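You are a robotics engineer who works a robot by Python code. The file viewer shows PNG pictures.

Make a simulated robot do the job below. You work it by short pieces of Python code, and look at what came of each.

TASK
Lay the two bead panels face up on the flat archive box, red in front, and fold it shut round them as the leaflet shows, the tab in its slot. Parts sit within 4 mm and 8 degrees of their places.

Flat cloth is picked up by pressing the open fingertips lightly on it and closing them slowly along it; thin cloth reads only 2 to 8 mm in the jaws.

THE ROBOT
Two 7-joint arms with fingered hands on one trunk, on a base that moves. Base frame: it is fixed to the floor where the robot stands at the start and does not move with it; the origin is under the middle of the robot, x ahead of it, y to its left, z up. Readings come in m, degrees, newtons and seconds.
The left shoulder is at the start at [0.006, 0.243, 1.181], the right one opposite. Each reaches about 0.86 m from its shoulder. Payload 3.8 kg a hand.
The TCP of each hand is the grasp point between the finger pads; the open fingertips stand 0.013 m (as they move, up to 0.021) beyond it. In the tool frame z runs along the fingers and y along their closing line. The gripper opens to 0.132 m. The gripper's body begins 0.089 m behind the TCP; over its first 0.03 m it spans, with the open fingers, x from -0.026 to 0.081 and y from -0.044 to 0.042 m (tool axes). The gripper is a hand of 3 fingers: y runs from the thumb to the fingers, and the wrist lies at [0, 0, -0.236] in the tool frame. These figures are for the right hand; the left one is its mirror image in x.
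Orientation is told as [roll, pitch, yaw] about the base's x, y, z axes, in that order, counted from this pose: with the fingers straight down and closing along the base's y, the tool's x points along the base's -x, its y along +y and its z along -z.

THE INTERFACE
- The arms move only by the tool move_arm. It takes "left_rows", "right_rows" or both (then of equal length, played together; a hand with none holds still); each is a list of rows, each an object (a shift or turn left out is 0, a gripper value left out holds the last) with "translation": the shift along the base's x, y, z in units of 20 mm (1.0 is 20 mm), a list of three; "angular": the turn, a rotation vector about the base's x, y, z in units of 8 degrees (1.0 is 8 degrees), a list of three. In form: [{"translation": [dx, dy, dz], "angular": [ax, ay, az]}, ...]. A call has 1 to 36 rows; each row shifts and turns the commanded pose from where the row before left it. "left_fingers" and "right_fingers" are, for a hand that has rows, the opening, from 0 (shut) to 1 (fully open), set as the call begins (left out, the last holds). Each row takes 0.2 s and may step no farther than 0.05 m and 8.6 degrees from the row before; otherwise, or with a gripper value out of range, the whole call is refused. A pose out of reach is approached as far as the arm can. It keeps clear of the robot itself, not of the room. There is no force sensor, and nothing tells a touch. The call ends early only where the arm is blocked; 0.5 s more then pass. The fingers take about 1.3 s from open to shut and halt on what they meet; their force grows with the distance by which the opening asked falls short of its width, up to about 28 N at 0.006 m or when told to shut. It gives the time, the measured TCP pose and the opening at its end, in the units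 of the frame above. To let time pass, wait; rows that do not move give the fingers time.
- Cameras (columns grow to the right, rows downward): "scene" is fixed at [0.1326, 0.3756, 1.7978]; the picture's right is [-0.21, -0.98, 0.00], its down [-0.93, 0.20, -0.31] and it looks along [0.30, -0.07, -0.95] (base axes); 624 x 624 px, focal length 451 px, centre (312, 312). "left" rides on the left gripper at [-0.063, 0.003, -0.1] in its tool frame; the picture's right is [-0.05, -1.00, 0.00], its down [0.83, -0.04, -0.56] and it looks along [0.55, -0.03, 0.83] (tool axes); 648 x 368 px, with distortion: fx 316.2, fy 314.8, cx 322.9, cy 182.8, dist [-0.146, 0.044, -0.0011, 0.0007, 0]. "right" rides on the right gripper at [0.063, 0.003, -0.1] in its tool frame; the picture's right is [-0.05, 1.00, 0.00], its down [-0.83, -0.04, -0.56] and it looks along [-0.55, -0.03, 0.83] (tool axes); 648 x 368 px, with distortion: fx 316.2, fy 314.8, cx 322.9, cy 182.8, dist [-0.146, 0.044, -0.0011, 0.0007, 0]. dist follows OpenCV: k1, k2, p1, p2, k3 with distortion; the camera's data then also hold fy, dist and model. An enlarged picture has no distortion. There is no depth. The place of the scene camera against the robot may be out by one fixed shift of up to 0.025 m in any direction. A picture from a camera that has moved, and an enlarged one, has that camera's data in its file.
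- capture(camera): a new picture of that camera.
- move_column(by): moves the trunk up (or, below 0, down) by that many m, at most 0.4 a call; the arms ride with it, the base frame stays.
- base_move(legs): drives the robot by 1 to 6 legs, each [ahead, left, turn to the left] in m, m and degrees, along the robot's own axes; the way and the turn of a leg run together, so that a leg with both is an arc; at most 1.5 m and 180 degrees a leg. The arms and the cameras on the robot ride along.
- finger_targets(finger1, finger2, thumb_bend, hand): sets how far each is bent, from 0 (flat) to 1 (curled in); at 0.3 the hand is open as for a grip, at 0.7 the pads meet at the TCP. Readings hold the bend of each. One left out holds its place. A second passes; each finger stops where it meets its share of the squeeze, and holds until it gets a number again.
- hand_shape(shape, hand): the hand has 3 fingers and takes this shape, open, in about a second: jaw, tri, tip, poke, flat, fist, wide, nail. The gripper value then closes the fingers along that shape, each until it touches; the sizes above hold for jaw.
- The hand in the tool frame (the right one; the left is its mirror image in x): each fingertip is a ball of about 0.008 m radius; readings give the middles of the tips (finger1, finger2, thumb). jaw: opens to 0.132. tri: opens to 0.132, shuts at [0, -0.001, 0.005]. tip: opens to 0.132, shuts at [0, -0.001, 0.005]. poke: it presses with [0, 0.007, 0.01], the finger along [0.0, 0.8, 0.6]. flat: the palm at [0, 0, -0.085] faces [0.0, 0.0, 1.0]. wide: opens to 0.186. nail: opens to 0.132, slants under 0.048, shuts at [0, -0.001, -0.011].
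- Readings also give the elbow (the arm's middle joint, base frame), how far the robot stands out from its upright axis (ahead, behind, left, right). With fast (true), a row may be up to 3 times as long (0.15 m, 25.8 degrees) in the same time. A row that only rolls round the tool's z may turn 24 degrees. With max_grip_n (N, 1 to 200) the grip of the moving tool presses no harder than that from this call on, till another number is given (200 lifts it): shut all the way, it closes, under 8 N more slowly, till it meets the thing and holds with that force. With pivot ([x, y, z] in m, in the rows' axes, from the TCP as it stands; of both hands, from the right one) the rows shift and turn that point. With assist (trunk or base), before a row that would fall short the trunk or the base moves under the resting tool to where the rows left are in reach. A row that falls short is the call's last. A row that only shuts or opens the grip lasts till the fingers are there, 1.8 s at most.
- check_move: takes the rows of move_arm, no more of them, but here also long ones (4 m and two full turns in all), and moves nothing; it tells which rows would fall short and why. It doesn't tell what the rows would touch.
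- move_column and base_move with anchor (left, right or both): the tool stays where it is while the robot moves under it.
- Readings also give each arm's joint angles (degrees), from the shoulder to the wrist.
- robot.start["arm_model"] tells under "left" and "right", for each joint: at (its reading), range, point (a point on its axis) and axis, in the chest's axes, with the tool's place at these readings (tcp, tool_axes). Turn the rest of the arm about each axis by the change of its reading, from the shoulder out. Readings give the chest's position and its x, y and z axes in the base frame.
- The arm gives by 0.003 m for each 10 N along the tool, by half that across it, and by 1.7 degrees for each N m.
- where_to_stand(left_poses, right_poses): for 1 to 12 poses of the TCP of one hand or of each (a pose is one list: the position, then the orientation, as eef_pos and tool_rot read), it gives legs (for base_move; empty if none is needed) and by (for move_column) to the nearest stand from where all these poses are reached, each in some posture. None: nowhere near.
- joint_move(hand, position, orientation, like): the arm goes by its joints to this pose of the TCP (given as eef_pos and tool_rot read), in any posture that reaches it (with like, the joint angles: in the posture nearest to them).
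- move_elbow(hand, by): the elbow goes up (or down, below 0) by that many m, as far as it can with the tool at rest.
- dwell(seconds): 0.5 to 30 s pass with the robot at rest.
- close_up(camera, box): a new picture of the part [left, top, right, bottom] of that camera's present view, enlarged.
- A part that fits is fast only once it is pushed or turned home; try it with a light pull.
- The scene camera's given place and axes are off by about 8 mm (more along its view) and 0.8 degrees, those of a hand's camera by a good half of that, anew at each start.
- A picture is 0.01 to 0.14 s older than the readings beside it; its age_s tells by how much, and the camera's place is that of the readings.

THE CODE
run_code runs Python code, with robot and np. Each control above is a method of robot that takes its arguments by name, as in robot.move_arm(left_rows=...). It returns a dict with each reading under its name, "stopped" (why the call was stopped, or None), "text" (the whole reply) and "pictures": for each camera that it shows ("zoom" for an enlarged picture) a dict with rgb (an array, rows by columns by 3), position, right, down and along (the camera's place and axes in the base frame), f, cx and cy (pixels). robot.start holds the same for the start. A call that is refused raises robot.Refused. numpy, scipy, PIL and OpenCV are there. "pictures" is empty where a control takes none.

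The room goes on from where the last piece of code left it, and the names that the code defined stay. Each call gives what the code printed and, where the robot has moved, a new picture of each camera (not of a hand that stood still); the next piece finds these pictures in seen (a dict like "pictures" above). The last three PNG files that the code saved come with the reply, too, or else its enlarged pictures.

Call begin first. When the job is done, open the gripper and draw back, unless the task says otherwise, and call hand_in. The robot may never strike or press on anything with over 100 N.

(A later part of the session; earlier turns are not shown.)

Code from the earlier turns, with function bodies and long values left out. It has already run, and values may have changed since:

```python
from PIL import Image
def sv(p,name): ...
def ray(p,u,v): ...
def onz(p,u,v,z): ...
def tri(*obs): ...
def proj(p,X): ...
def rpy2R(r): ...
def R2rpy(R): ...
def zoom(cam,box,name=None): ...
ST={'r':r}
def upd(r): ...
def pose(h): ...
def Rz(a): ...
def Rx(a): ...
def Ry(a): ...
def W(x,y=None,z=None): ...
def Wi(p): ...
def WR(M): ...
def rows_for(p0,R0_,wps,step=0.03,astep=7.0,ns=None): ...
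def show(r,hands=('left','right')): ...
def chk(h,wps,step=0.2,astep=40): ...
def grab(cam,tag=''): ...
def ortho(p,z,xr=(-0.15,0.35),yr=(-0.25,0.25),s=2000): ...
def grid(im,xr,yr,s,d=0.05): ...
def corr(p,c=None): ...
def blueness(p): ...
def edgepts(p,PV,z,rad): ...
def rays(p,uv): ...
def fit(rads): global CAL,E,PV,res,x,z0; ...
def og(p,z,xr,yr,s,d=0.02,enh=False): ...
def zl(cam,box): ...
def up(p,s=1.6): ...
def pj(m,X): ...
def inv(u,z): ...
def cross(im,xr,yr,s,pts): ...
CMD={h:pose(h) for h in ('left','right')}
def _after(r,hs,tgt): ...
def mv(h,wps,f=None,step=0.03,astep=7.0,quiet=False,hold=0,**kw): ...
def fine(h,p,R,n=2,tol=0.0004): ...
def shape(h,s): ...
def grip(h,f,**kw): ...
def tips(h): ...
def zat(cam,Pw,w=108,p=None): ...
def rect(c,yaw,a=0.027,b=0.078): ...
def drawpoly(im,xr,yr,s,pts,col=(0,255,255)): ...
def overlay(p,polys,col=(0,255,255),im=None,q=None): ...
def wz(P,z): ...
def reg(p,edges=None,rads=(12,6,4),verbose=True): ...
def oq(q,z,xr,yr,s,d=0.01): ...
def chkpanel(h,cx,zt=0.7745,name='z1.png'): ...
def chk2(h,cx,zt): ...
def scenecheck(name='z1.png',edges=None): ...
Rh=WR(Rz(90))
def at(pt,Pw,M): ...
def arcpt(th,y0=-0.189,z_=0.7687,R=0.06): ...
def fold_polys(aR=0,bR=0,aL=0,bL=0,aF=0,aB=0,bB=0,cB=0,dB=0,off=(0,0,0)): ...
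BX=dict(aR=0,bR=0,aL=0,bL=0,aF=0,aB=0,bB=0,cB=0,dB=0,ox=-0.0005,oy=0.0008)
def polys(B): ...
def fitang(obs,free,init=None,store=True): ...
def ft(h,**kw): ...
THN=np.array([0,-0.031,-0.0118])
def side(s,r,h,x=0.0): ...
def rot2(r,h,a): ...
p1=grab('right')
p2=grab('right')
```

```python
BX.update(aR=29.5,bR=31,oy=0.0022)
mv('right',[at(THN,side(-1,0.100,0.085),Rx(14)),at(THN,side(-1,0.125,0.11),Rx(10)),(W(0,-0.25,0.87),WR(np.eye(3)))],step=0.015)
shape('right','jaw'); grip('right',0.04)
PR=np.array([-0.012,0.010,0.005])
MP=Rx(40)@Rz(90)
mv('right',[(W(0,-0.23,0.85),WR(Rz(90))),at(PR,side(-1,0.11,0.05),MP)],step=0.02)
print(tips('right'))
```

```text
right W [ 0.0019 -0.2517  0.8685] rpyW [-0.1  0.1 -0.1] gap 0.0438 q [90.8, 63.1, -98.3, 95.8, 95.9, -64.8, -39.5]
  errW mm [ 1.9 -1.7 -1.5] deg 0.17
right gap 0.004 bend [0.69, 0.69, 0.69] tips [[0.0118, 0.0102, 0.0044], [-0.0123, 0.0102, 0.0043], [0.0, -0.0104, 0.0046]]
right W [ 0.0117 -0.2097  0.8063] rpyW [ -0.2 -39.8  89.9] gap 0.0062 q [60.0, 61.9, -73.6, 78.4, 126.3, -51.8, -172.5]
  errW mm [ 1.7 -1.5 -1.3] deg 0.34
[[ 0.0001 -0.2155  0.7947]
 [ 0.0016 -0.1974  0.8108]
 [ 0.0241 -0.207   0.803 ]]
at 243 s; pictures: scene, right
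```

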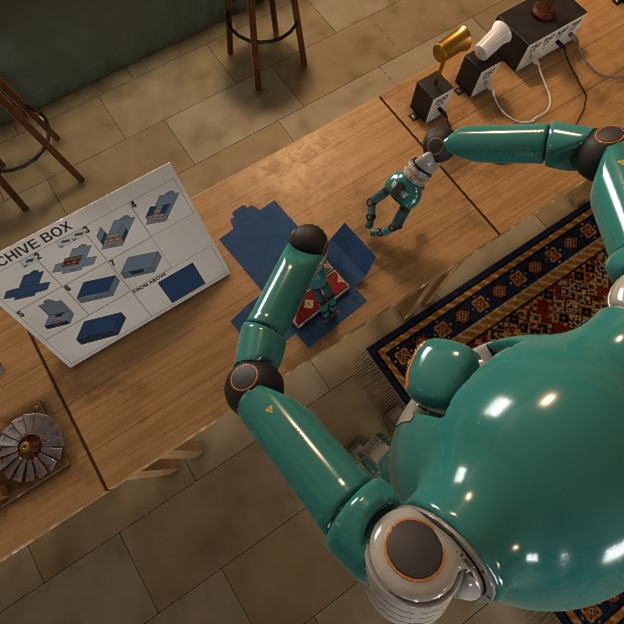

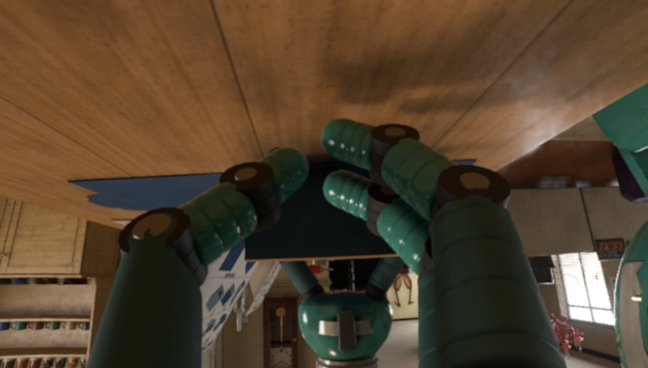

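```python
def wallpt(s,a,r,h,x=0.0): return side(s,*rot2(r,h,a),x=x)
def MPt(t): return Rx(t)@Rz(90)
wp=[at(PR,side(-1,0.075,0.036),MPt(36)),at(PR,wallpt(-1,30,0.061,0.0),MPt(35))]
for a in range(36,91,6):
    u=np.clip((a-48)/36,0,1)
    r_=0.061+(0.037-0.061)*u; h_=-0.0095*np.clip(u*1.8,0,1)
    wp.append(at(PR,wallpt(-1,a,r_,h_),MPt(33)))
mv('right',wp,step=0.008)
print(tips('right'))
r=upd(robot.dwell(seconds=15))
ps1=zl('scene',[285,205,405,325]); pl1=grab('left')
mv('right',[at(PR,wallpt(-1,75,0.037,-0.0095),MPt(33)),at(PR,wallpt(-1,62,0.040,-0.012),MPt(33)),at(PR,side(-1,0.06,0.034),MPt(33))],step=0.008)
ps=zl('scene',[285,205,405,325]); pl=grab('left')
Image.fromarray(np.hstack([ps1['rgb'],ps['rgb']])).save('z1.png'); Image.fromarray(np.vstack([pl1['rgb'],pl['rgb']])).save('z2.png')
```

```text
right W [ 0.0129 -0.1113  0.7936] rpyW [  0.3 -33.   89.9] gap 0.0046 q [69.6, 52.0, -82.5, 83.0, 111.4, -44.9, -149.5]
  errW mm [ 2.9 -3.2 -2.6] deg 0.26
[[ 0.0013 -0.1185  0.7829]
 [-0.0001 -0.097   0.7941]
 [ 0.0252 -0.1089  0.7899]]
right W [ 0.0128 -0.1615  0.7933] rpyW [  0.1 -32.9  90. ] gap 0.0063 q [66.6, 56.7, -80.6, 82.1, 115.0, -47.1, -157.0]
  errW mm [ 2.8 -2.9  0.1] deg 0.14
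at 264 s; pictures: scene, right, z1.png, z2.png
```

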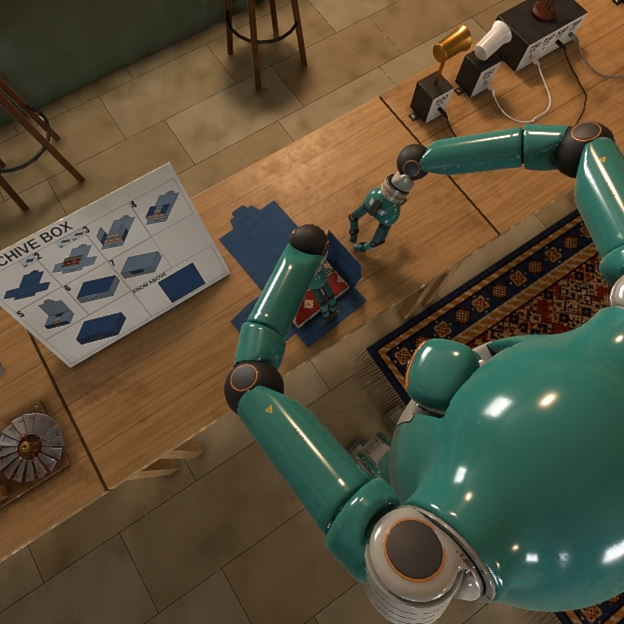

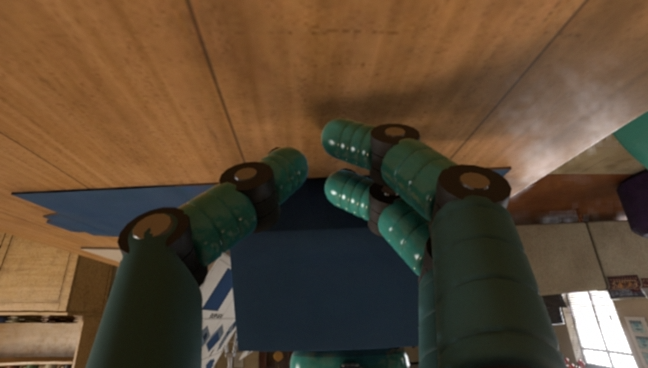

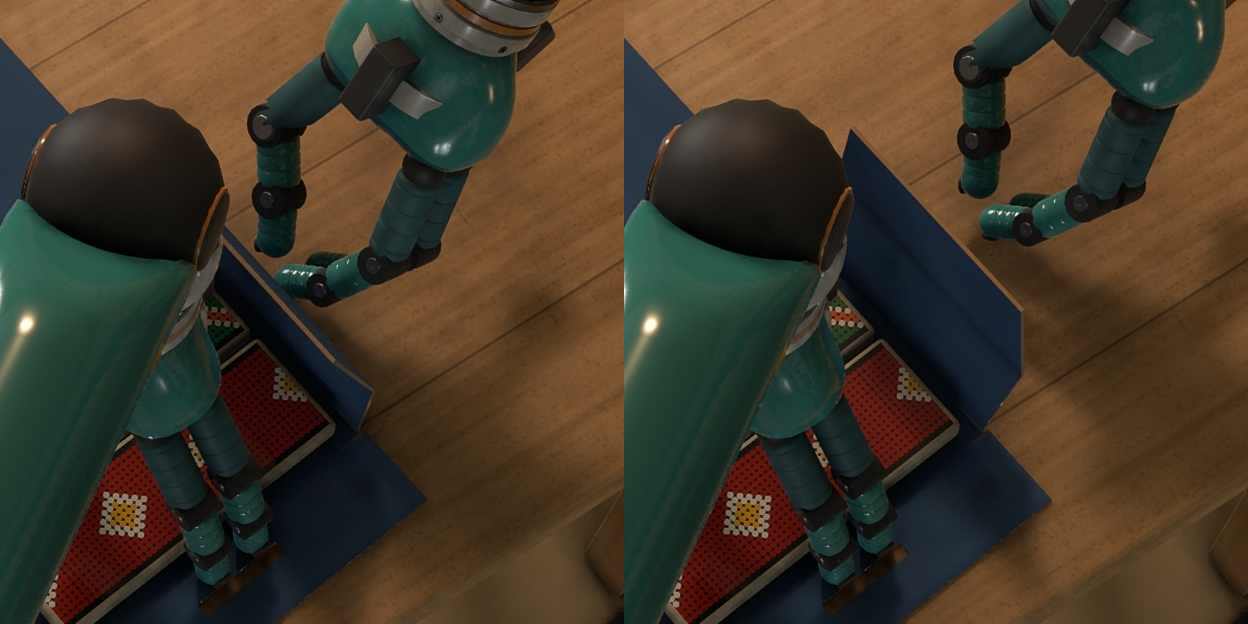

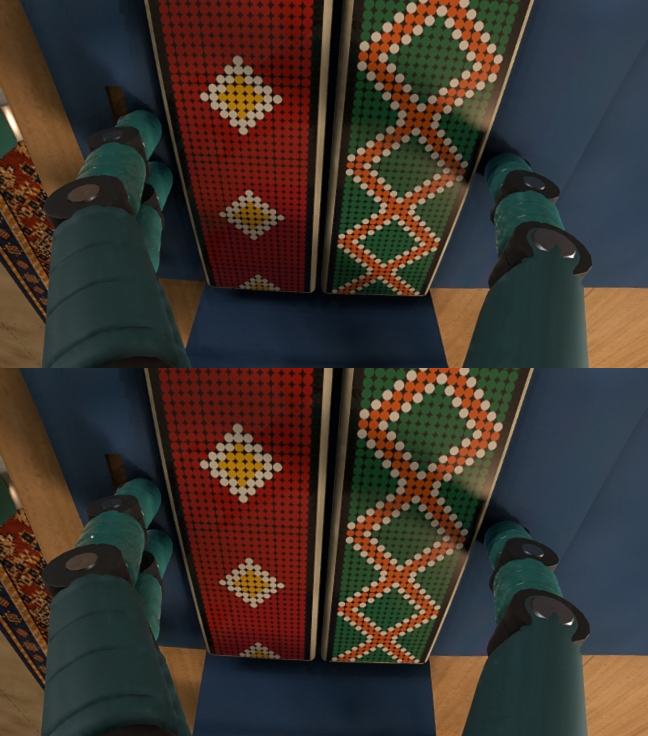

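```python
fitang([(ps1,'Rf',3,336,363),(ps1,'Rw',3,371,391),(ps1,'F',2,427,498),(ps1,'Rw',0,358,431)],['aR','bR','ox','oy'],dict(aR=90,bR=30),store=False)
fitang([(ps,'Rf',3,1021-624,311),(ps,'Rf',2,850-624,131),(ps,'Rw',3,1021-624,374),(ps,'F',2,427,498),(ps,'Rw',0,358,431)],['aR','bR','ox','oy'],dict(aR=60,bR=30),store=False)
```

```text
{'aR': 85.7, 'bR': 25.7, 'ox': 0.1, 'oy': 3.3} res mm [-1.1 -1.2  0.6  0.5  0.5  0.6 -0.   0.1]
{'aR': 63.7, 'bR': 28.8, 'ox': 0.1, 'oy': 3.4} res mm [-0.5  0.4 -0.4 -1.6  0.6  0.3  0.4  0.7 -0.1  0.2]
at 264 s; pictures: none, as the robot has not moved
```

```python
BX.update(aR=63.7,bR=29,oy=0.003,ox=0.0)
mv('left',[(W(-0.001,0,0.780),Rh),(W(-0.001,0.038,0.780),Rh),(W(-0.001,0.038,0.771),Rh)],step=0.008)
wp=[at(PR,wallpt(-1,a,0.038,-0.0095),MPt(33)) for a in (64,72,80,88,96,104,110,115)]
mv('right',wp,step=0.008)
print(tips('right'))
r=upd(robot.dwell(seconds=12))
ps1=zl('scene',[285,205,405,325]); pl1=grab('left')
mv('right',[at(PR,wallpt(-1,a,0.038,-0.0095),MPt(33)) for a in (105,95,85,75)]+[at(PR,side(-1,0.05,0.036),MPt(33))],step=0.008)
ps=zl('scene',[285,205,405,325]); pl=grab('left')
Image.fromarray(np.hstack([ps1['rgb'],ps['rgb']])).save('z1.png'); Image.fromarray(np.vstack([pl1['rgb'],pl['rgb']])).save('z2.png')
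```

```text
left W [-0.0001  0.0388  0.7735] rpyW [ 0.3  0.4 90.1] gap 0.1318 q [70.9, 25.2, -71.7, 73.9, -110.1, 80.3, 60.9]
  errW mm [0.9 0.8 2.5] deg 0.51
right W [ 0.0123 -0.0926  0.7979] rpyW [  0.1 -32.9  90. ] gap 0.0054 q [71.1, 50.4, -83.4, 83.4, 110.2, -44.1, -146.5]
  errW mm [ 2.3 -2.2  0.3] deg 0.14
[[ 0.0007 -0.0998  0.7872]
 [ 0.0026 -0.0791  0.799 ]
 [ 0.0246 -0.0902  0.7943]]
right W [ 0.0122 -0.1489  0.7942] rpyW [  0.1 -32.9  90. ] gap 0.0063 q [67.5, 55.9, -81.0, 82.7, 114.1, -46.6, -155.0]
  errW mm [ 2.2 -1.2 -1. ] deg 0.14
at 283 s; pictures: scene, right, left, z1.png, z2.png
```

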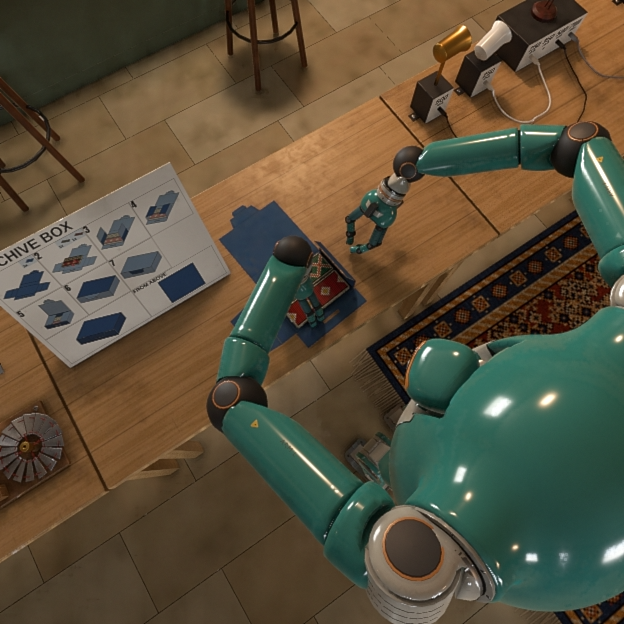

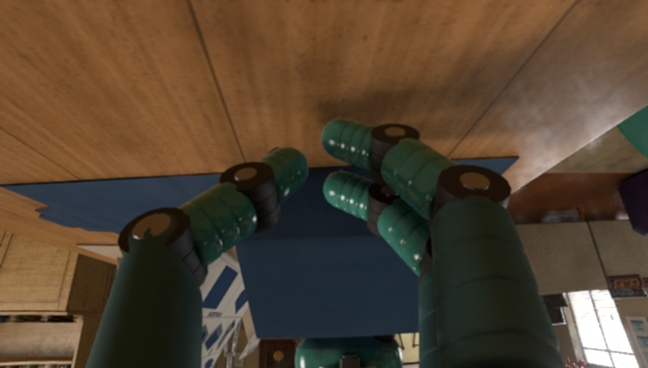

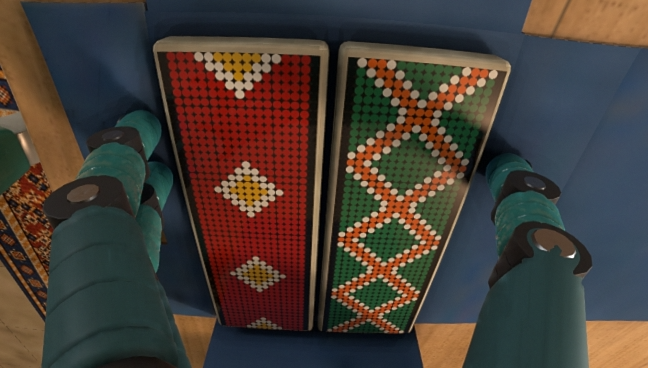

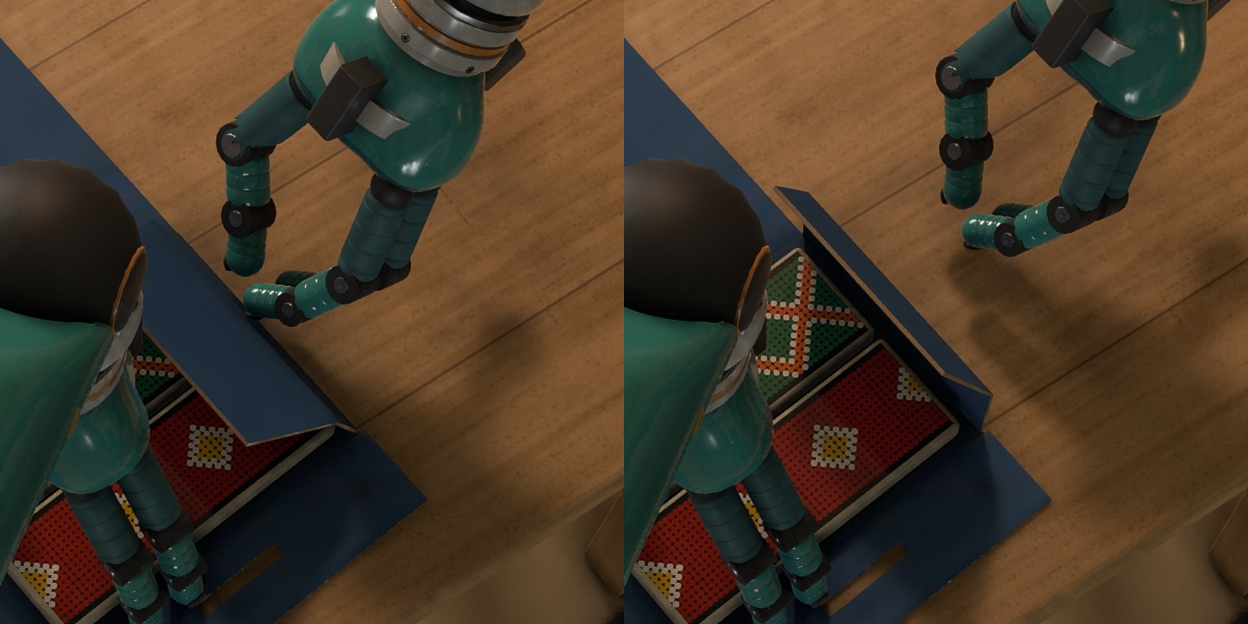

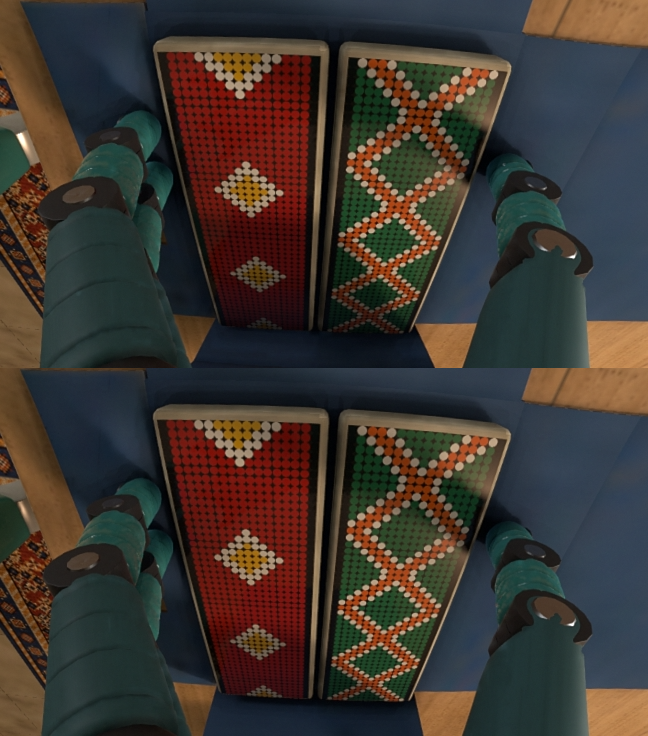

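```python
fitang([(ps1,'Rf',3,247,444),(ps1,'Rw',3,336,425),(ps1,'F',2,427,498),(ps1,'Rw',0,358,431)],['aR','bR','ox','oy'],dict(aR=110,bR=30),store=False)
fitang([(ps,'Rf',3,946-624,376),(ps,'Rf',2,776-624,188),(ps,'Rw',3,990-624,395),(ps,'F',2,427,498),(ps,'Rw',0,358,431)],['aR','bR','ox','oy'],dict(aR=90,bR=30))
```

```text
{'aR': 114.6, 'bR': 26.6, 'ox': 0.1, 'oy': 3.3} res mm [-0.  -0.  -0.5 -0.5  0.5  0.5  0.   0. ]
{'aR': 89.3, 'bR': 27.1, 'ox': -0.3, 'oy': 3.3} res mm [-1.  -1.1 -1.  -0.9  1.   0.6  0.8  0.9  0.2  0.4]
at 283 s; pictures: none, as the robot has not moved
```

```python
TB=np.array([0,-0.075,0.004])
def flappt(s,a,b,sl=0.052,off=0.0095,x=0.0):
    g=np.radians(a+b); t=np.radians(a)
    r=0.044*np.cos(t)+sl*np.cos(g)+off*np.sin(g); h=0.044*np.sin(t)+sl*np.sin(g)-off*np.cos(g)
    return side(s,r,h,x)
mv('right',[at(PR,side(-1,0.07,0.10),MPt(30))],step=0.02)
grip('right',1.0)
mv('right',[at(TB,side(-1,0.04,0.10),MPt(30)),at(TB,flappt(-1,89,27,off=0.018),MPt(30))],step=0.02)
print(tips('right'))
mv('right',[at(TB,flappt(-1,a,b),MPt(30)) for a,b in ((89,27),(92,35),(95,43),(98,51),(100,59),(100,66))],step=0.008)
ps1=zl('scene',[285,205,405,325]); pr1=grab('right')
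sv(ps1,'z1.png')
```

```text
right W [ 0.0122 -0.1682  0.8586] rpyW [  0.1 -30.1  89.8] gap 0.0063 q [74.0, 62.8, -81.2, 89.7, 114.0, -51.7, -149.1]
  errW mm [ 2.5 -0.7 -1.2] deg 0.2
right gap 0.1312 bend [0.3, 0.3, 0.29] tips [[0.0125, 0.0745, 0.0055], [-0.0121, 0.0741, 0.005], [0.0004, -0.0763, 0.0041]]
right W [-0.0718 -0.0816  0.8635] rpyW [  0.2 -30.   89.8] gap 0.1313 q [79.5, 61.2, -88.6, 111.1, 96.3, -41.3, -119.5]
  errW mm [ 3.5 -0.7 -0.1] deg 0.2
[[-0.1463 -0.0895  0.8527]
 [-0.1458 -0.0685  0.8654]
 [ 0.0045 -0.08    0.8595]]
right W [-0.0728 -0.032   0.83  ] rpyW [ -0.1 -30.   89.9] gap 0.1311 q [78.3, 51.4, -90.0, 106.3, 88.6, -39.3, -111.8]
  errW mm [ 2.5 -1.1 -0.1] deg 0.17
at 291 s; pictures: scene, right, z1.png
```

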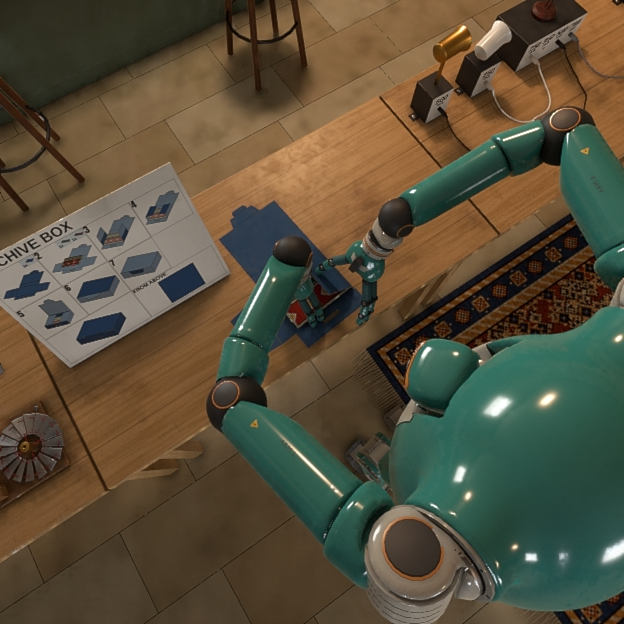

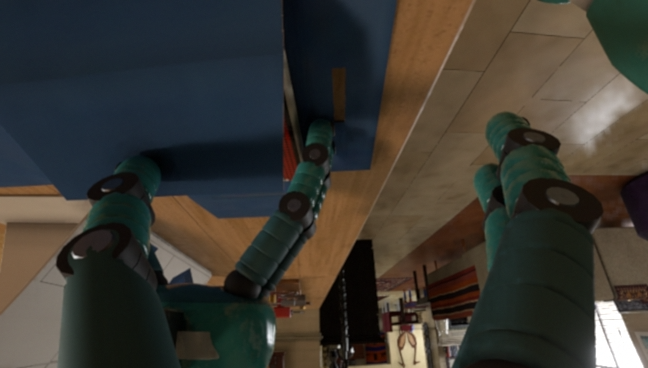

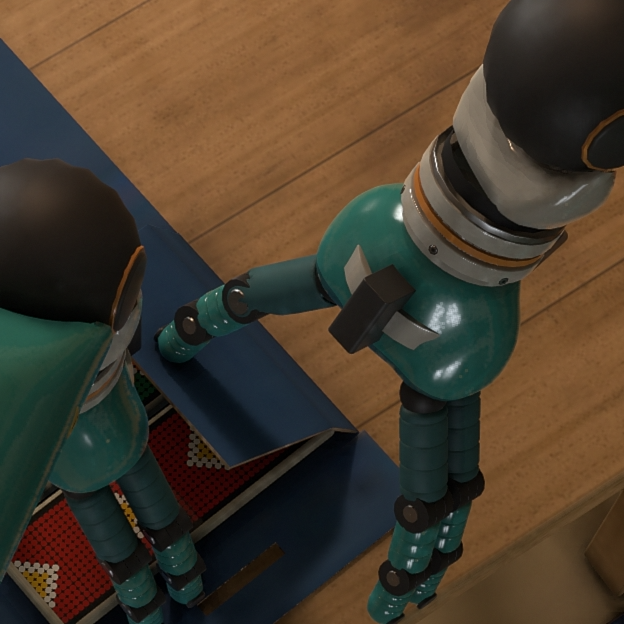

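```python
fitang([(ps1,'Rf',3,227,467),(ps1,'Rw',3,333,429),(ps1,'F',2,427,498),(ps1,'Rw',0,358,431)],['aR','bR','ox','oy'],dict(aR=110,bR=50),store=False)
print(tips('right'))
```

```text
{'aR': 117.7, 'bR': 37.2, 'ox': 0.2, 'oy': 3.3} res mm [ 0.5  0.3 -0.9 -0.8  0.5  0.5 -0.1 -0.1]
[[-0.1473 -0.0398  0.8189]
 [-0.1469 -0.0188  0.8316]
 [ 0.0027 -0.0303  0.8267]]
at 291 s; pictures: none, as the robot has not moved
```

```python
mv('right',[at(TB,flappt(-1,a,b),MPt(30)) for a,b in ((98,51),(92,35))]+[at(TB,flappt(-1,89,27,off=0.025),MPt(30)),at(TB,side(-1,0.06,0.13),MPt(25))],step=0.015)
mv('left',[(W(-0.001,0.038,0.780),Rh),(W(-0.001,0.068,0.780),Rh),(W(-0.001,0.068,0.771),Rh)],step=0.008)
mv('right',[(W(-0.03,-0.19,0.90),WR(Rz(45))),(W(0,-0.17,0.90),WR(np.eye(3)))],step=0.02)
ft('right',finger1=0.705,finger2=0.705,thumb_bend=0.705)
ps=zl('scene',[285,205,405,325]); pr=grab('right'); sv(ps,'z1.png')
```

```text
right W [-0.0721 -0.1483  0.8952] rpyW [  0.1 -24.9  89.8] gap 0.1311 q [81.0, 70.9, -86.5, 114.5, 100.9, -48.9, -124.9]
  errW mm [ 3.2 -1.9  0.1] deg 0.21
left W [-0.0002  0.068   0.7745] rpyW [ 0.2  0.3 90.2] gap 0.1317 q [69.7, 29.7, -71.4, 77.5, -109.9, 80.0, 59.8]
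  errW mm [0.8 0.  3.5] deg 0.41
right W [ 0.0009 -0.1707  0.8985] rpyW [-0.1  0.4 -0.5] gap 0.1311 q [95.1, 54.4, -95.2, 95.2, 97.5, -69.6, -30.5]
  errW mm [ 0.9 -0.7 -1.5] deg 0.65
{'finger1': 0.705, 'finger2': 0.705, 'thumb_bend': 0.705} [[0.0121, 0.0114, 0.0063], [-0.0118, 0.0116, 0.0062], [0.0001, -0.014, 0.0073]] [0.67, 0.67, 0.7] None
at 300 s; pictures: scene, right, left, z1.png
```

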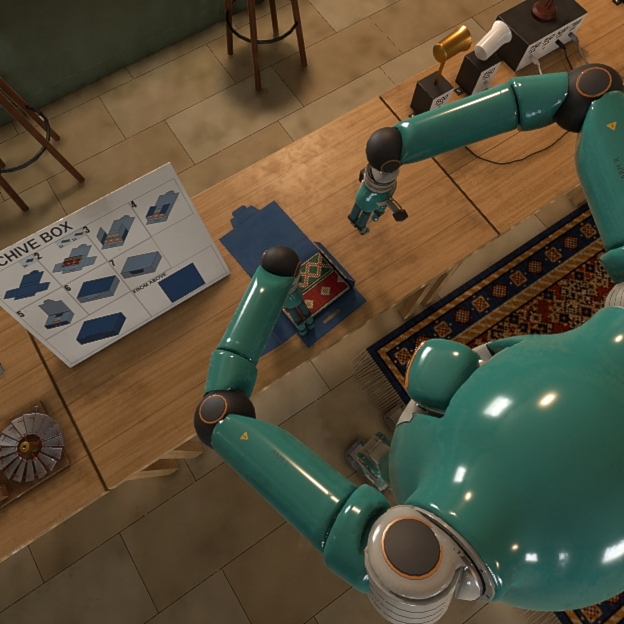

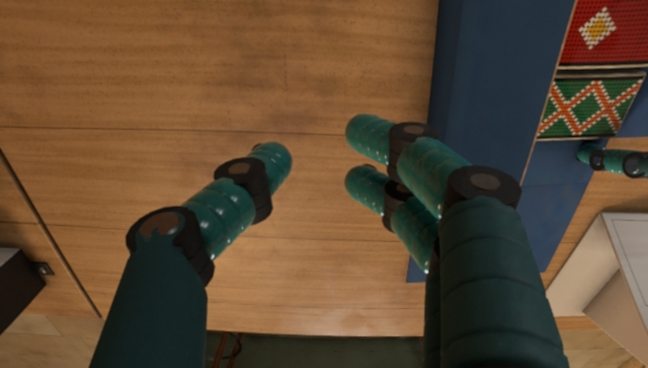

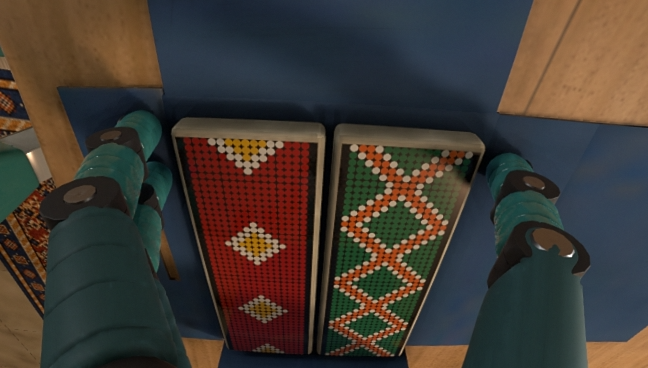

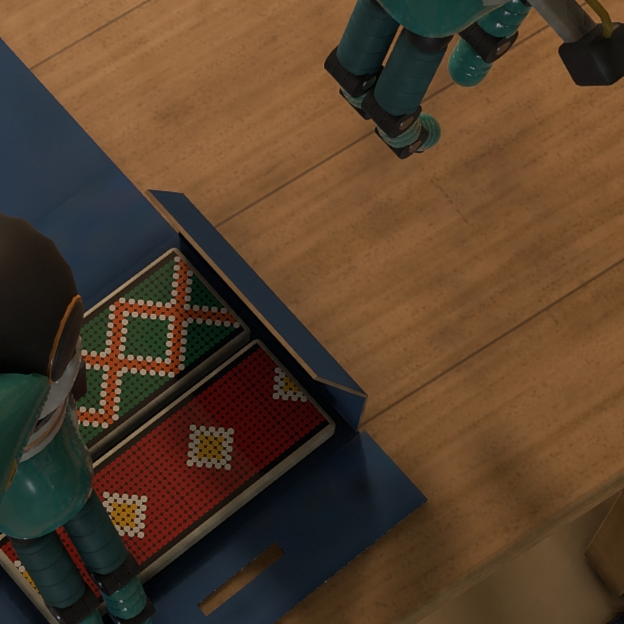

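```python
fitang([(ps,'Rf',3,317,378),(ps,'Rf',2,148,191),(ps,'Rw',3,366,396),(ps,'F',2,427,498),(ps,'Rw',0,358,431)],['aR','bR','ox','oy'],dict(aR=90,bR=30))
def endpt(s,a,b,x=0.0): return flappt(s,a,b,sl=0.060,off=0.0005,x=x)
E0=np.array(endpt(-1,BX['aR'],BX['bR'])); print(E0)
NT=np.array([0,0.001,0.0105])   # notch point in the tool frame
mv('right',at(NT,E0+[0,0,0.025],np.eye(3)),step=0.02)
mv('right',at(NT,E0+[0,0,0.008],np.eye(3)),step=0.008)
print(ST['r']['right_fingertips'],tips('right'))
z=zl('right',[230,90,430,203]); sv(z,'z1.png')
```

```text
{'aR': 89.8, 'bR': 28.3, 'ox': -0.2, 'oy': 3.3} res mm [-0.5 -0.6 -0.9 -0.8  0.6  0.3  0.7  0.8  0.1  0.2]
[-0.0002 -0.0569  0.8586]
right W [ 0.0022 -0.0599  0.8916] rpyW [0.  0.2 0. ] gap 0.0058 q [96.7, 37.7, -93.4, 86.0, 97.6, -71.2, -22.6]
  errW mm [ 2.3 -1.9 -2.5] deg 0.2
right W [ 0.002  -0.0604  0.8752] rpyW [0.  0.2 0. ] gap 0.0058 q [96.4, 36.9, -95.4, 85.4, 97.2, -69.0, -22.5]
  errW mm [ 2.2 -2.4 -1.9] deg 0.2
[[0.0121, 0.0078, 0.0042], [-0.012, 0.0082, 0.0048], [0.0001, -0.0094, 0.0041]] [[-0.0101 -0.0526  0.871 ]
 [ 0.014  -0.0522  0.8704]
 [ 0.0019 -0.0698  0.8711]]
at 304 s; pictures: scene, right, z1.png
```

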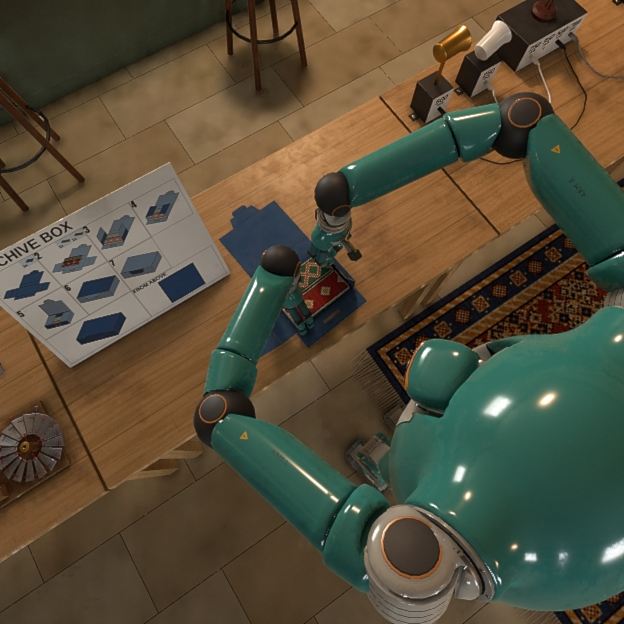

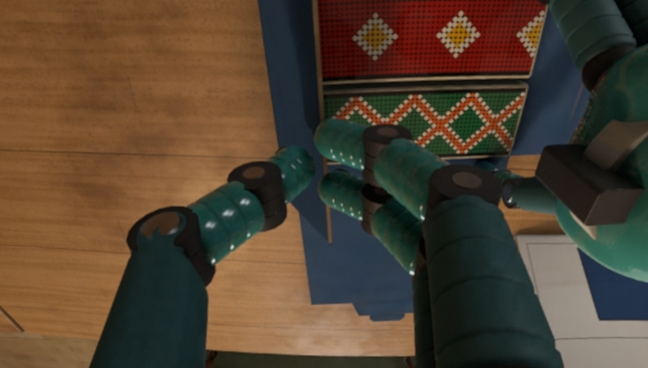

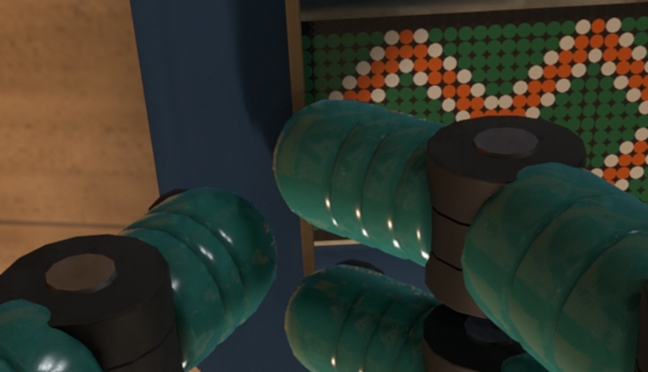

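```python
I3=np.eye(3)
mv('right',[at(NT,endpt(-1,a,b),I3) for a,b in ((90,28),(90,34),(91,40),(92,46),(93,52),(94,58),(95,64))],step=0.004)
ps1=zl('scene',[285,205,405,325]); z=zl('right',[230,90,430,203]); sv(z,'z2.png'); sv(ps1,'z1.png')
```

```text
right W [ 0.0023 -0.0262  0.8356] rpyW [0.  0.2 0. ] gap 0.006 q [93.4, 29.5, -95.7, 78.8, 94.8, -67.3, -21.5]
  errW mm [ 2.5 -0.2 -2.2] deg 0.2
at 307 s; pictures: scene, right, z2.png, z1.png
```

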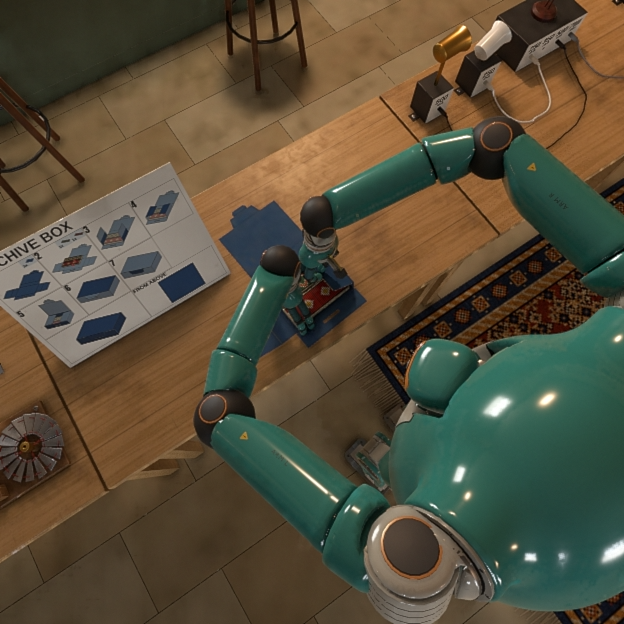

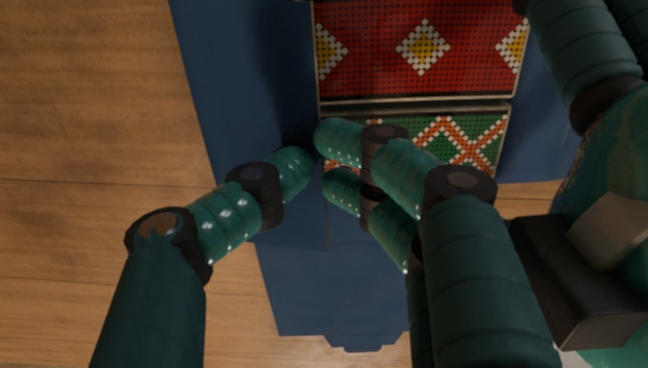

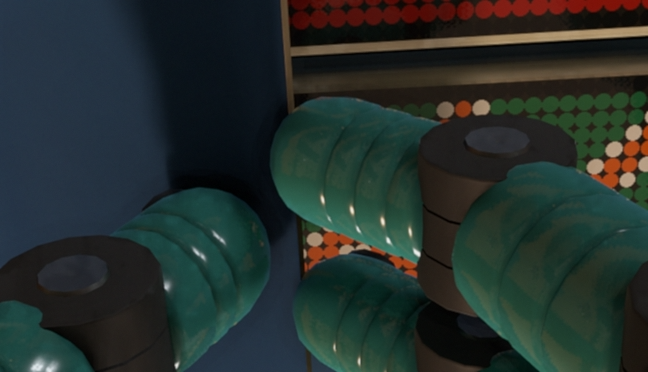

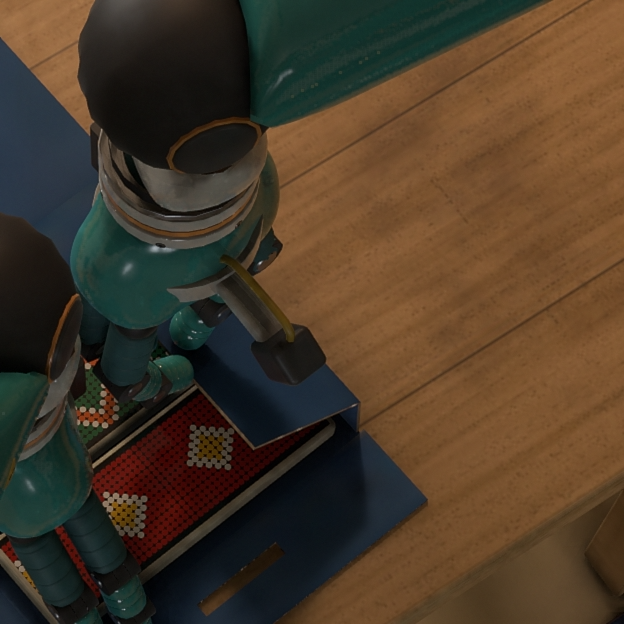

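```python
fitang([(ps1,'Rf',3,254,447),(ps1,'Rw',3,358,403),(ps1,'F',2,427,499),(ps1,'Rw',0,358,431)],['aR','bR','ox','oy'],dict(aR=95,bR=60),store=False)
mv('right',[at(NT,endpt(-1,a,b),Rx(t)) for a,b,t in ((94,70,2),(94,76,4))],step=0.004)
ps1=zl('scene',[285,205,405,325])
mv('right',[at(NT,endpt(-1,a,b),Rx(t)) for a,b,t in ((93,66,3),(91,56,3),(90,46,3),(90,36,3))],step=0.008)
mv('right',[(W(0,-0.06,0.90),WR(I3)),(W(-0.02,-0.2,0.90),WR(Rz(30)))],step=0.02)
ps=zl('scene',[285,205,405,325])
Image.fromarray(np.hstack([ps1['rgb'],ps['rgb']])).save('z1.png')
```

```text
{'aR': 96.3, 'bR': 61.8, 'ox': 0.2, 'oy': 3.4} res mm [-0.2 -0.1  0.1 -0.1  0.3  0.1 -0.2  0. ]
right W [ 0.0024 -0.0254  0.8249] rpyW [ 3.9  0.1 -0.2] gap 0.0078 q [90.9, 31.3, -94.8, 80.0, 93.9, -63.5, -22.6]
  errW mm [ 2.6 -1.  -1.8] deg 0.24
right W [ 0.0046 -0.0518  0.8627] rpyW [ 3.   0.2 -0.1] gap 0.0065 q [94.0, 36.9, -94.4, 85.1, 96.3, -66.2, -23.2]
  errW mm [ 4.8 -0.5 -2.1] deg 0.22
right W [-0.0147 -0.2012  0.8981] rpyW [-0.2 -0.1 29.8] gap 0.0058 q [93.2, 60.3, -94.6, 101.2, 95.0, -69.0, -60.2]
  errW mm [ 5.3 -1.2 -1.9] deg 0.3
at 313 s; pictures: scene, right, z1.png
```

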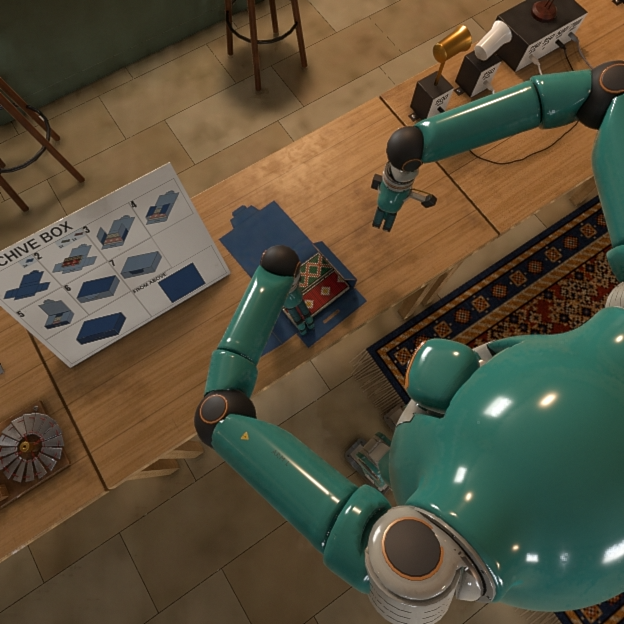

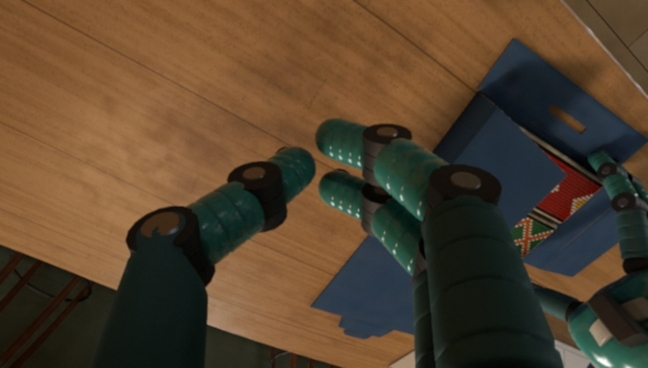

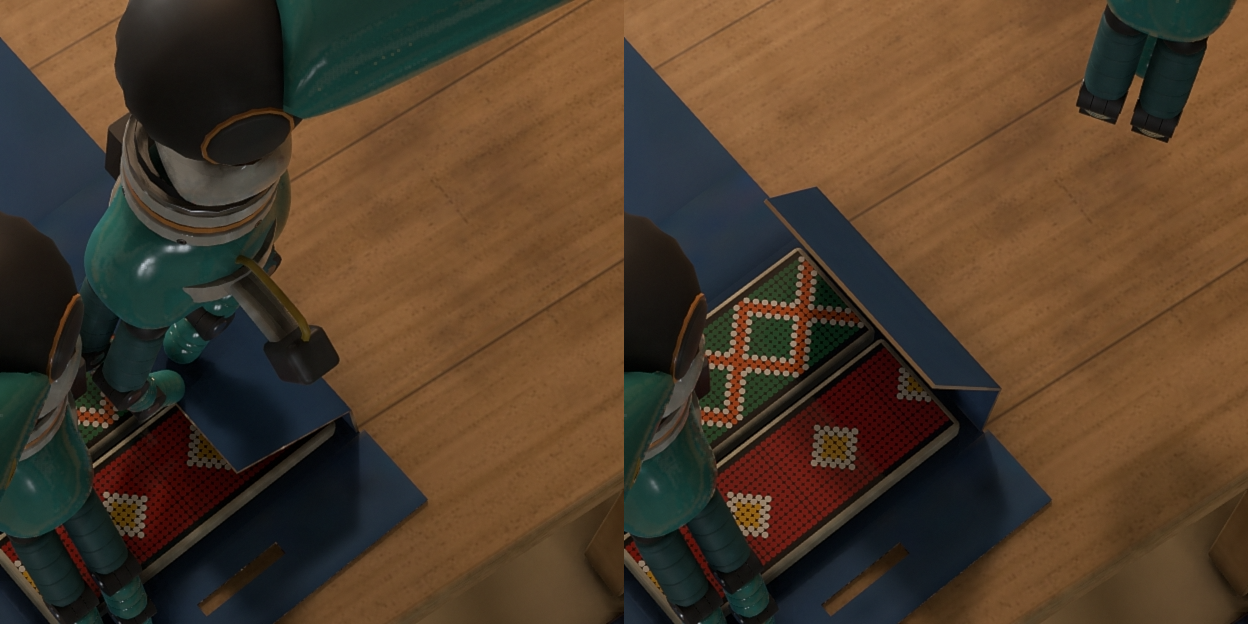

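```python
fitang([(ps1,'Rf',3,237,471),(ps1,'Rw',3,349,411),(ps1,'F',2,427,499),(ps1,'Rw',0,358,431)],['aR','bR','ox','oy'],dict(aR=95,bR=60),store=False)
fitang([(ps,'Rf',3,933-624,387),(ps,'Rf',2,767-624,200),(ps,'Rw',3,998-624,390),(ps,'Rw',2,816-624,188),(ps,'F',2,427,499),(ps,'Rw',0,358,431)],['aR','bR','ox','oy'],dict(aR=85,bR=50))
def sync(*hs):
    for h in hs: CMD[h]=pose(h)
sync('right')
```

```text
{'aR': 103.2, 'bR': 68.6, 'ox': 0.2, 'oy': 3.4} res mm [-0.3 -0.1  0.1 -0.1  0.4  0.2 -0.2  0.1]
{'aR': 83.0, 'bR': 44.5, 'ox': -0.2, 'oy': 3.5} res mm [ 0.2 -0.4 -1.1 -0.4  0.8  0.1 -0.5 -0.2  0.6  0.5  0.   0.4]
at 313 s; pictures: none, as the robot has not moved
```

```python
mv('left',[(W(-0.001,0.068,0.80),Rh),(W(-0.001,0.12,0.87),Rh),(W(0,0.22,0.87),WR(Rz(135))),(W(0,0.20,0.85),WR(Rz(180)))],step=0.02); sync('left')
shape('left','nail'); grip('left',0.34)
shape('right','jaw'); grip('right',1.0)
mv('right',[(W(0,-0.12,0.92),Rh),(W(0,-0.004,0.92),Rh)],step=0.025); sync('right')
mv('right',[(W(-0.001,-0.004,0.79),Rh)],step=0.015); sync('right')
for z in (0.777,0.774,0.772,0.7705):
    r=mv('right',(W(-0.001,-0.004,z),Rh),quiet=True,step=0.005); t=tips('right')
    print(z,Wi(pose('right')[0]),t[:,2],t[:,0],r['right_finger_gap'])
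Ml=Rx(-3.5)@Rz(180)
THL=np.array(ST['r']['left_fingertips'][2]); THL[0]=0; print(THL)
mv('left',at(THL,(0,0.210,0.79),Ml),step=0.02); sync('left')
for z in (0.775,0.772,0.770,0.7685):
    r=mv('left',at(THL,(0,0.210,z),Ml),quiet=True,step=0.008); t=tips('left')
    print(z,Wi(pose('left')[0]),t[:,2],t[:,1],r['left_finger_gap'],r['left_fingertips'][2])
```

```text
left W [-0.0004  0.1998  0.8484] rpyW [  -0.1    0.3 -180. ] gap 0.1315 q [64.4, 49.7, -58.8, 92.2, -106.6, 88.6, 141.2]
  errW mm [-0.4 -0.2 -1.6] deg 0.32
left gap 0.0464 bend [0.61, 0.6, 0.42] tips [[-0.012, 0.0294, -0.0104], [0.0117, 0.0299, -0.0111], [-0.0003, -0.032, -0.0115]]
right gap 0.1315 bend [0.3, 0.3, 0.26] tips [[0.0113, 0.0736, 0.0059], [-0.0124, 0.0733, 0.0052], [-0.0004, -0.0763, 0.0039]]
right W [-0.0014 -0.0028  0.9208] rpyW [ 0.2  0.3 90.1] gap 0.1313 q [99.1, 30.4, -88.9, 80.9, 98.2, -76.5, -109.7]
  errW mm [-1.4  1.2  0.8] deg 0.37
right W [ 0.0002 -0.0045  0.7904] rpyW [ 0.   0.  90.2] gap 0.1313 q [88.2, 23.2, -95.3, 72.1, 90.6, -65.8, -111.7]
  errW mm [ 1.2 -0.5  0.4] deg 0.2
0.777 [-0.0017 -0.0039  0.7753] [0.7694 0.7703 0.771 ] [-0.0753 -0.0763  0.0731] 0.1313
0.774 [-0.0021 -0.0042  0.7745] [0.7686 0.7695 0.7702] [-0.0757 -0.0766  0.0727] 0.1313
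0.772 [-0.002  -0.0041  0.774 ] [0.7682 0.7691 0.7696] [-0.0755 -0.0765  0.0728] 0.1313
0.7705 [-0.0014 -0.0037  0.773 ] [0.7672 0.7682 0.7686] [-0.075  -0.076   0.0734] 0.132
[ 0.     -0.0322 -0.012 ]
left W [0.0005 0.177  0.7808] rpyW [   3.2   -0.1 -179.9] gap 0.0437 q [59.8, 44.0, -60.8, 85.2, -110.0, 80.9, 138.5]
  errW mm [ 0.5 -0.1  0.8] deg 0.33
0.775 [0.0009 0.1787 0.7644] [0.7778 0.7776 0.7742] [0.1497 0.1496 0.2117] 0.0437 [-0.0004, -0.0322, -0.012]
0.772 [0.0004 0.1783 0.7614] [0.7748 0.7746 0.7712] [0.1492 0.1491 0.2112] 0.0437 [-0.0004, -0.0322, -0.012]
0.77 [-0.0006  0.1782  0.7577] [0.7711 0.7709 0.7675] [0.1491 0.149  0.2111] 0.0437 [-0.0004, -0.0322, -0.012]
0.7685 [-0.0008  0.1781  0.7575] [0.7709 0.7707 0.7673] [0.149 0.149 0.211] 0.0438 [-0.0004, -0.0322, -0.012]
at 334 s; pictures: scene, right, left
```

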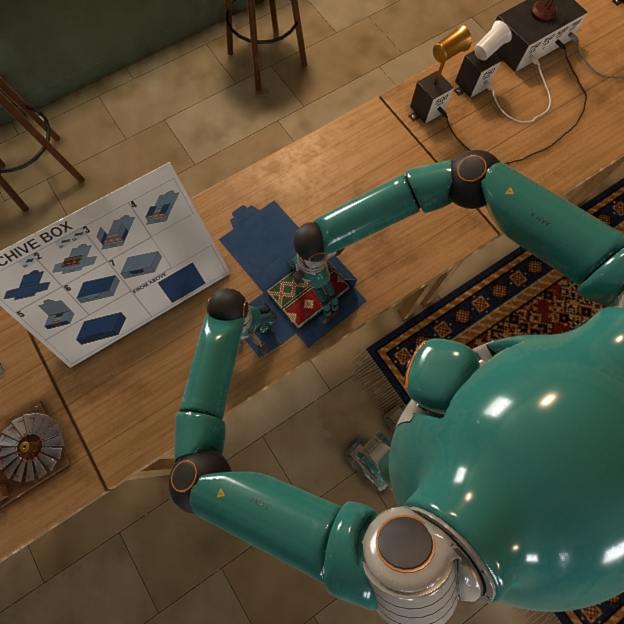

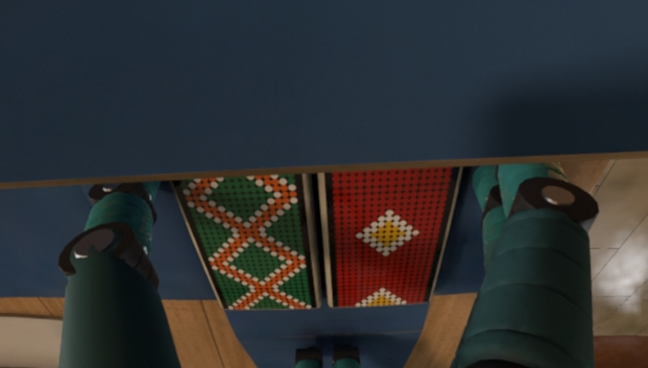

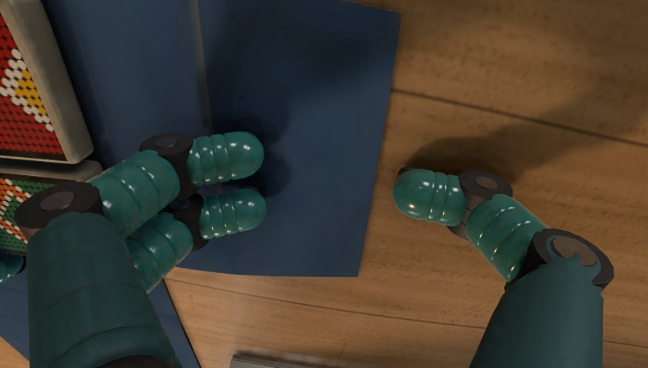

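```python
ims=[]
for y in (0.204,0.201,0.199,0.197):
    r=mv('left',at(THL,(0,y,0.769),Ml),quiet=True,step=0.002); t=tips('left')
    print(y,Wi(pose('left')[0]),t[:,2],t[:,1],r['left_finger_gap'],r['left_fingertips'][2],r['left_bend'])
    ims.append(zl('left',[330,130,480,215])['rgb'])
Image.fromarray(np.vstack([np.hstack(ims[i:i+2]) for i in (0,2)])).save('m.png')
```

```text
0.204 [0.0002 0.1733 0.7607] [0.774  0.7739 0.7705] [0.1442 0.1441 0.2062] 0.0438 [-0.0004, -0.0322, -0.012] [0.6, 0.6, 0.42]
0.201 [0.0001 0.1706 0.7585] [0.7718 0.7717 0.7689] [0.1415 0.1415 0.2017] 0.0438 [-0.0001, -0.0303, -0.0124] [0.6, 0.6, 0.42]
0.199 [0.001  0.1686 0.7595] [0.7728 0.7726 0.7691] [0.1394 0.1394 0.2022] 0.047 [-0.0005, -0.0329, -0.0117] [0.6, 0.6, 0.42]
0.197 [-0.0004  0.1667  0.7592] [0.7725 0.7723 0.7696] [0.1376 0.1375 0.1994] 0.047 [0.0006, -0.032, -0.0125] [0.6, 0.6, 0.42]
at 338 s; pictures: scene, left, m.png
```

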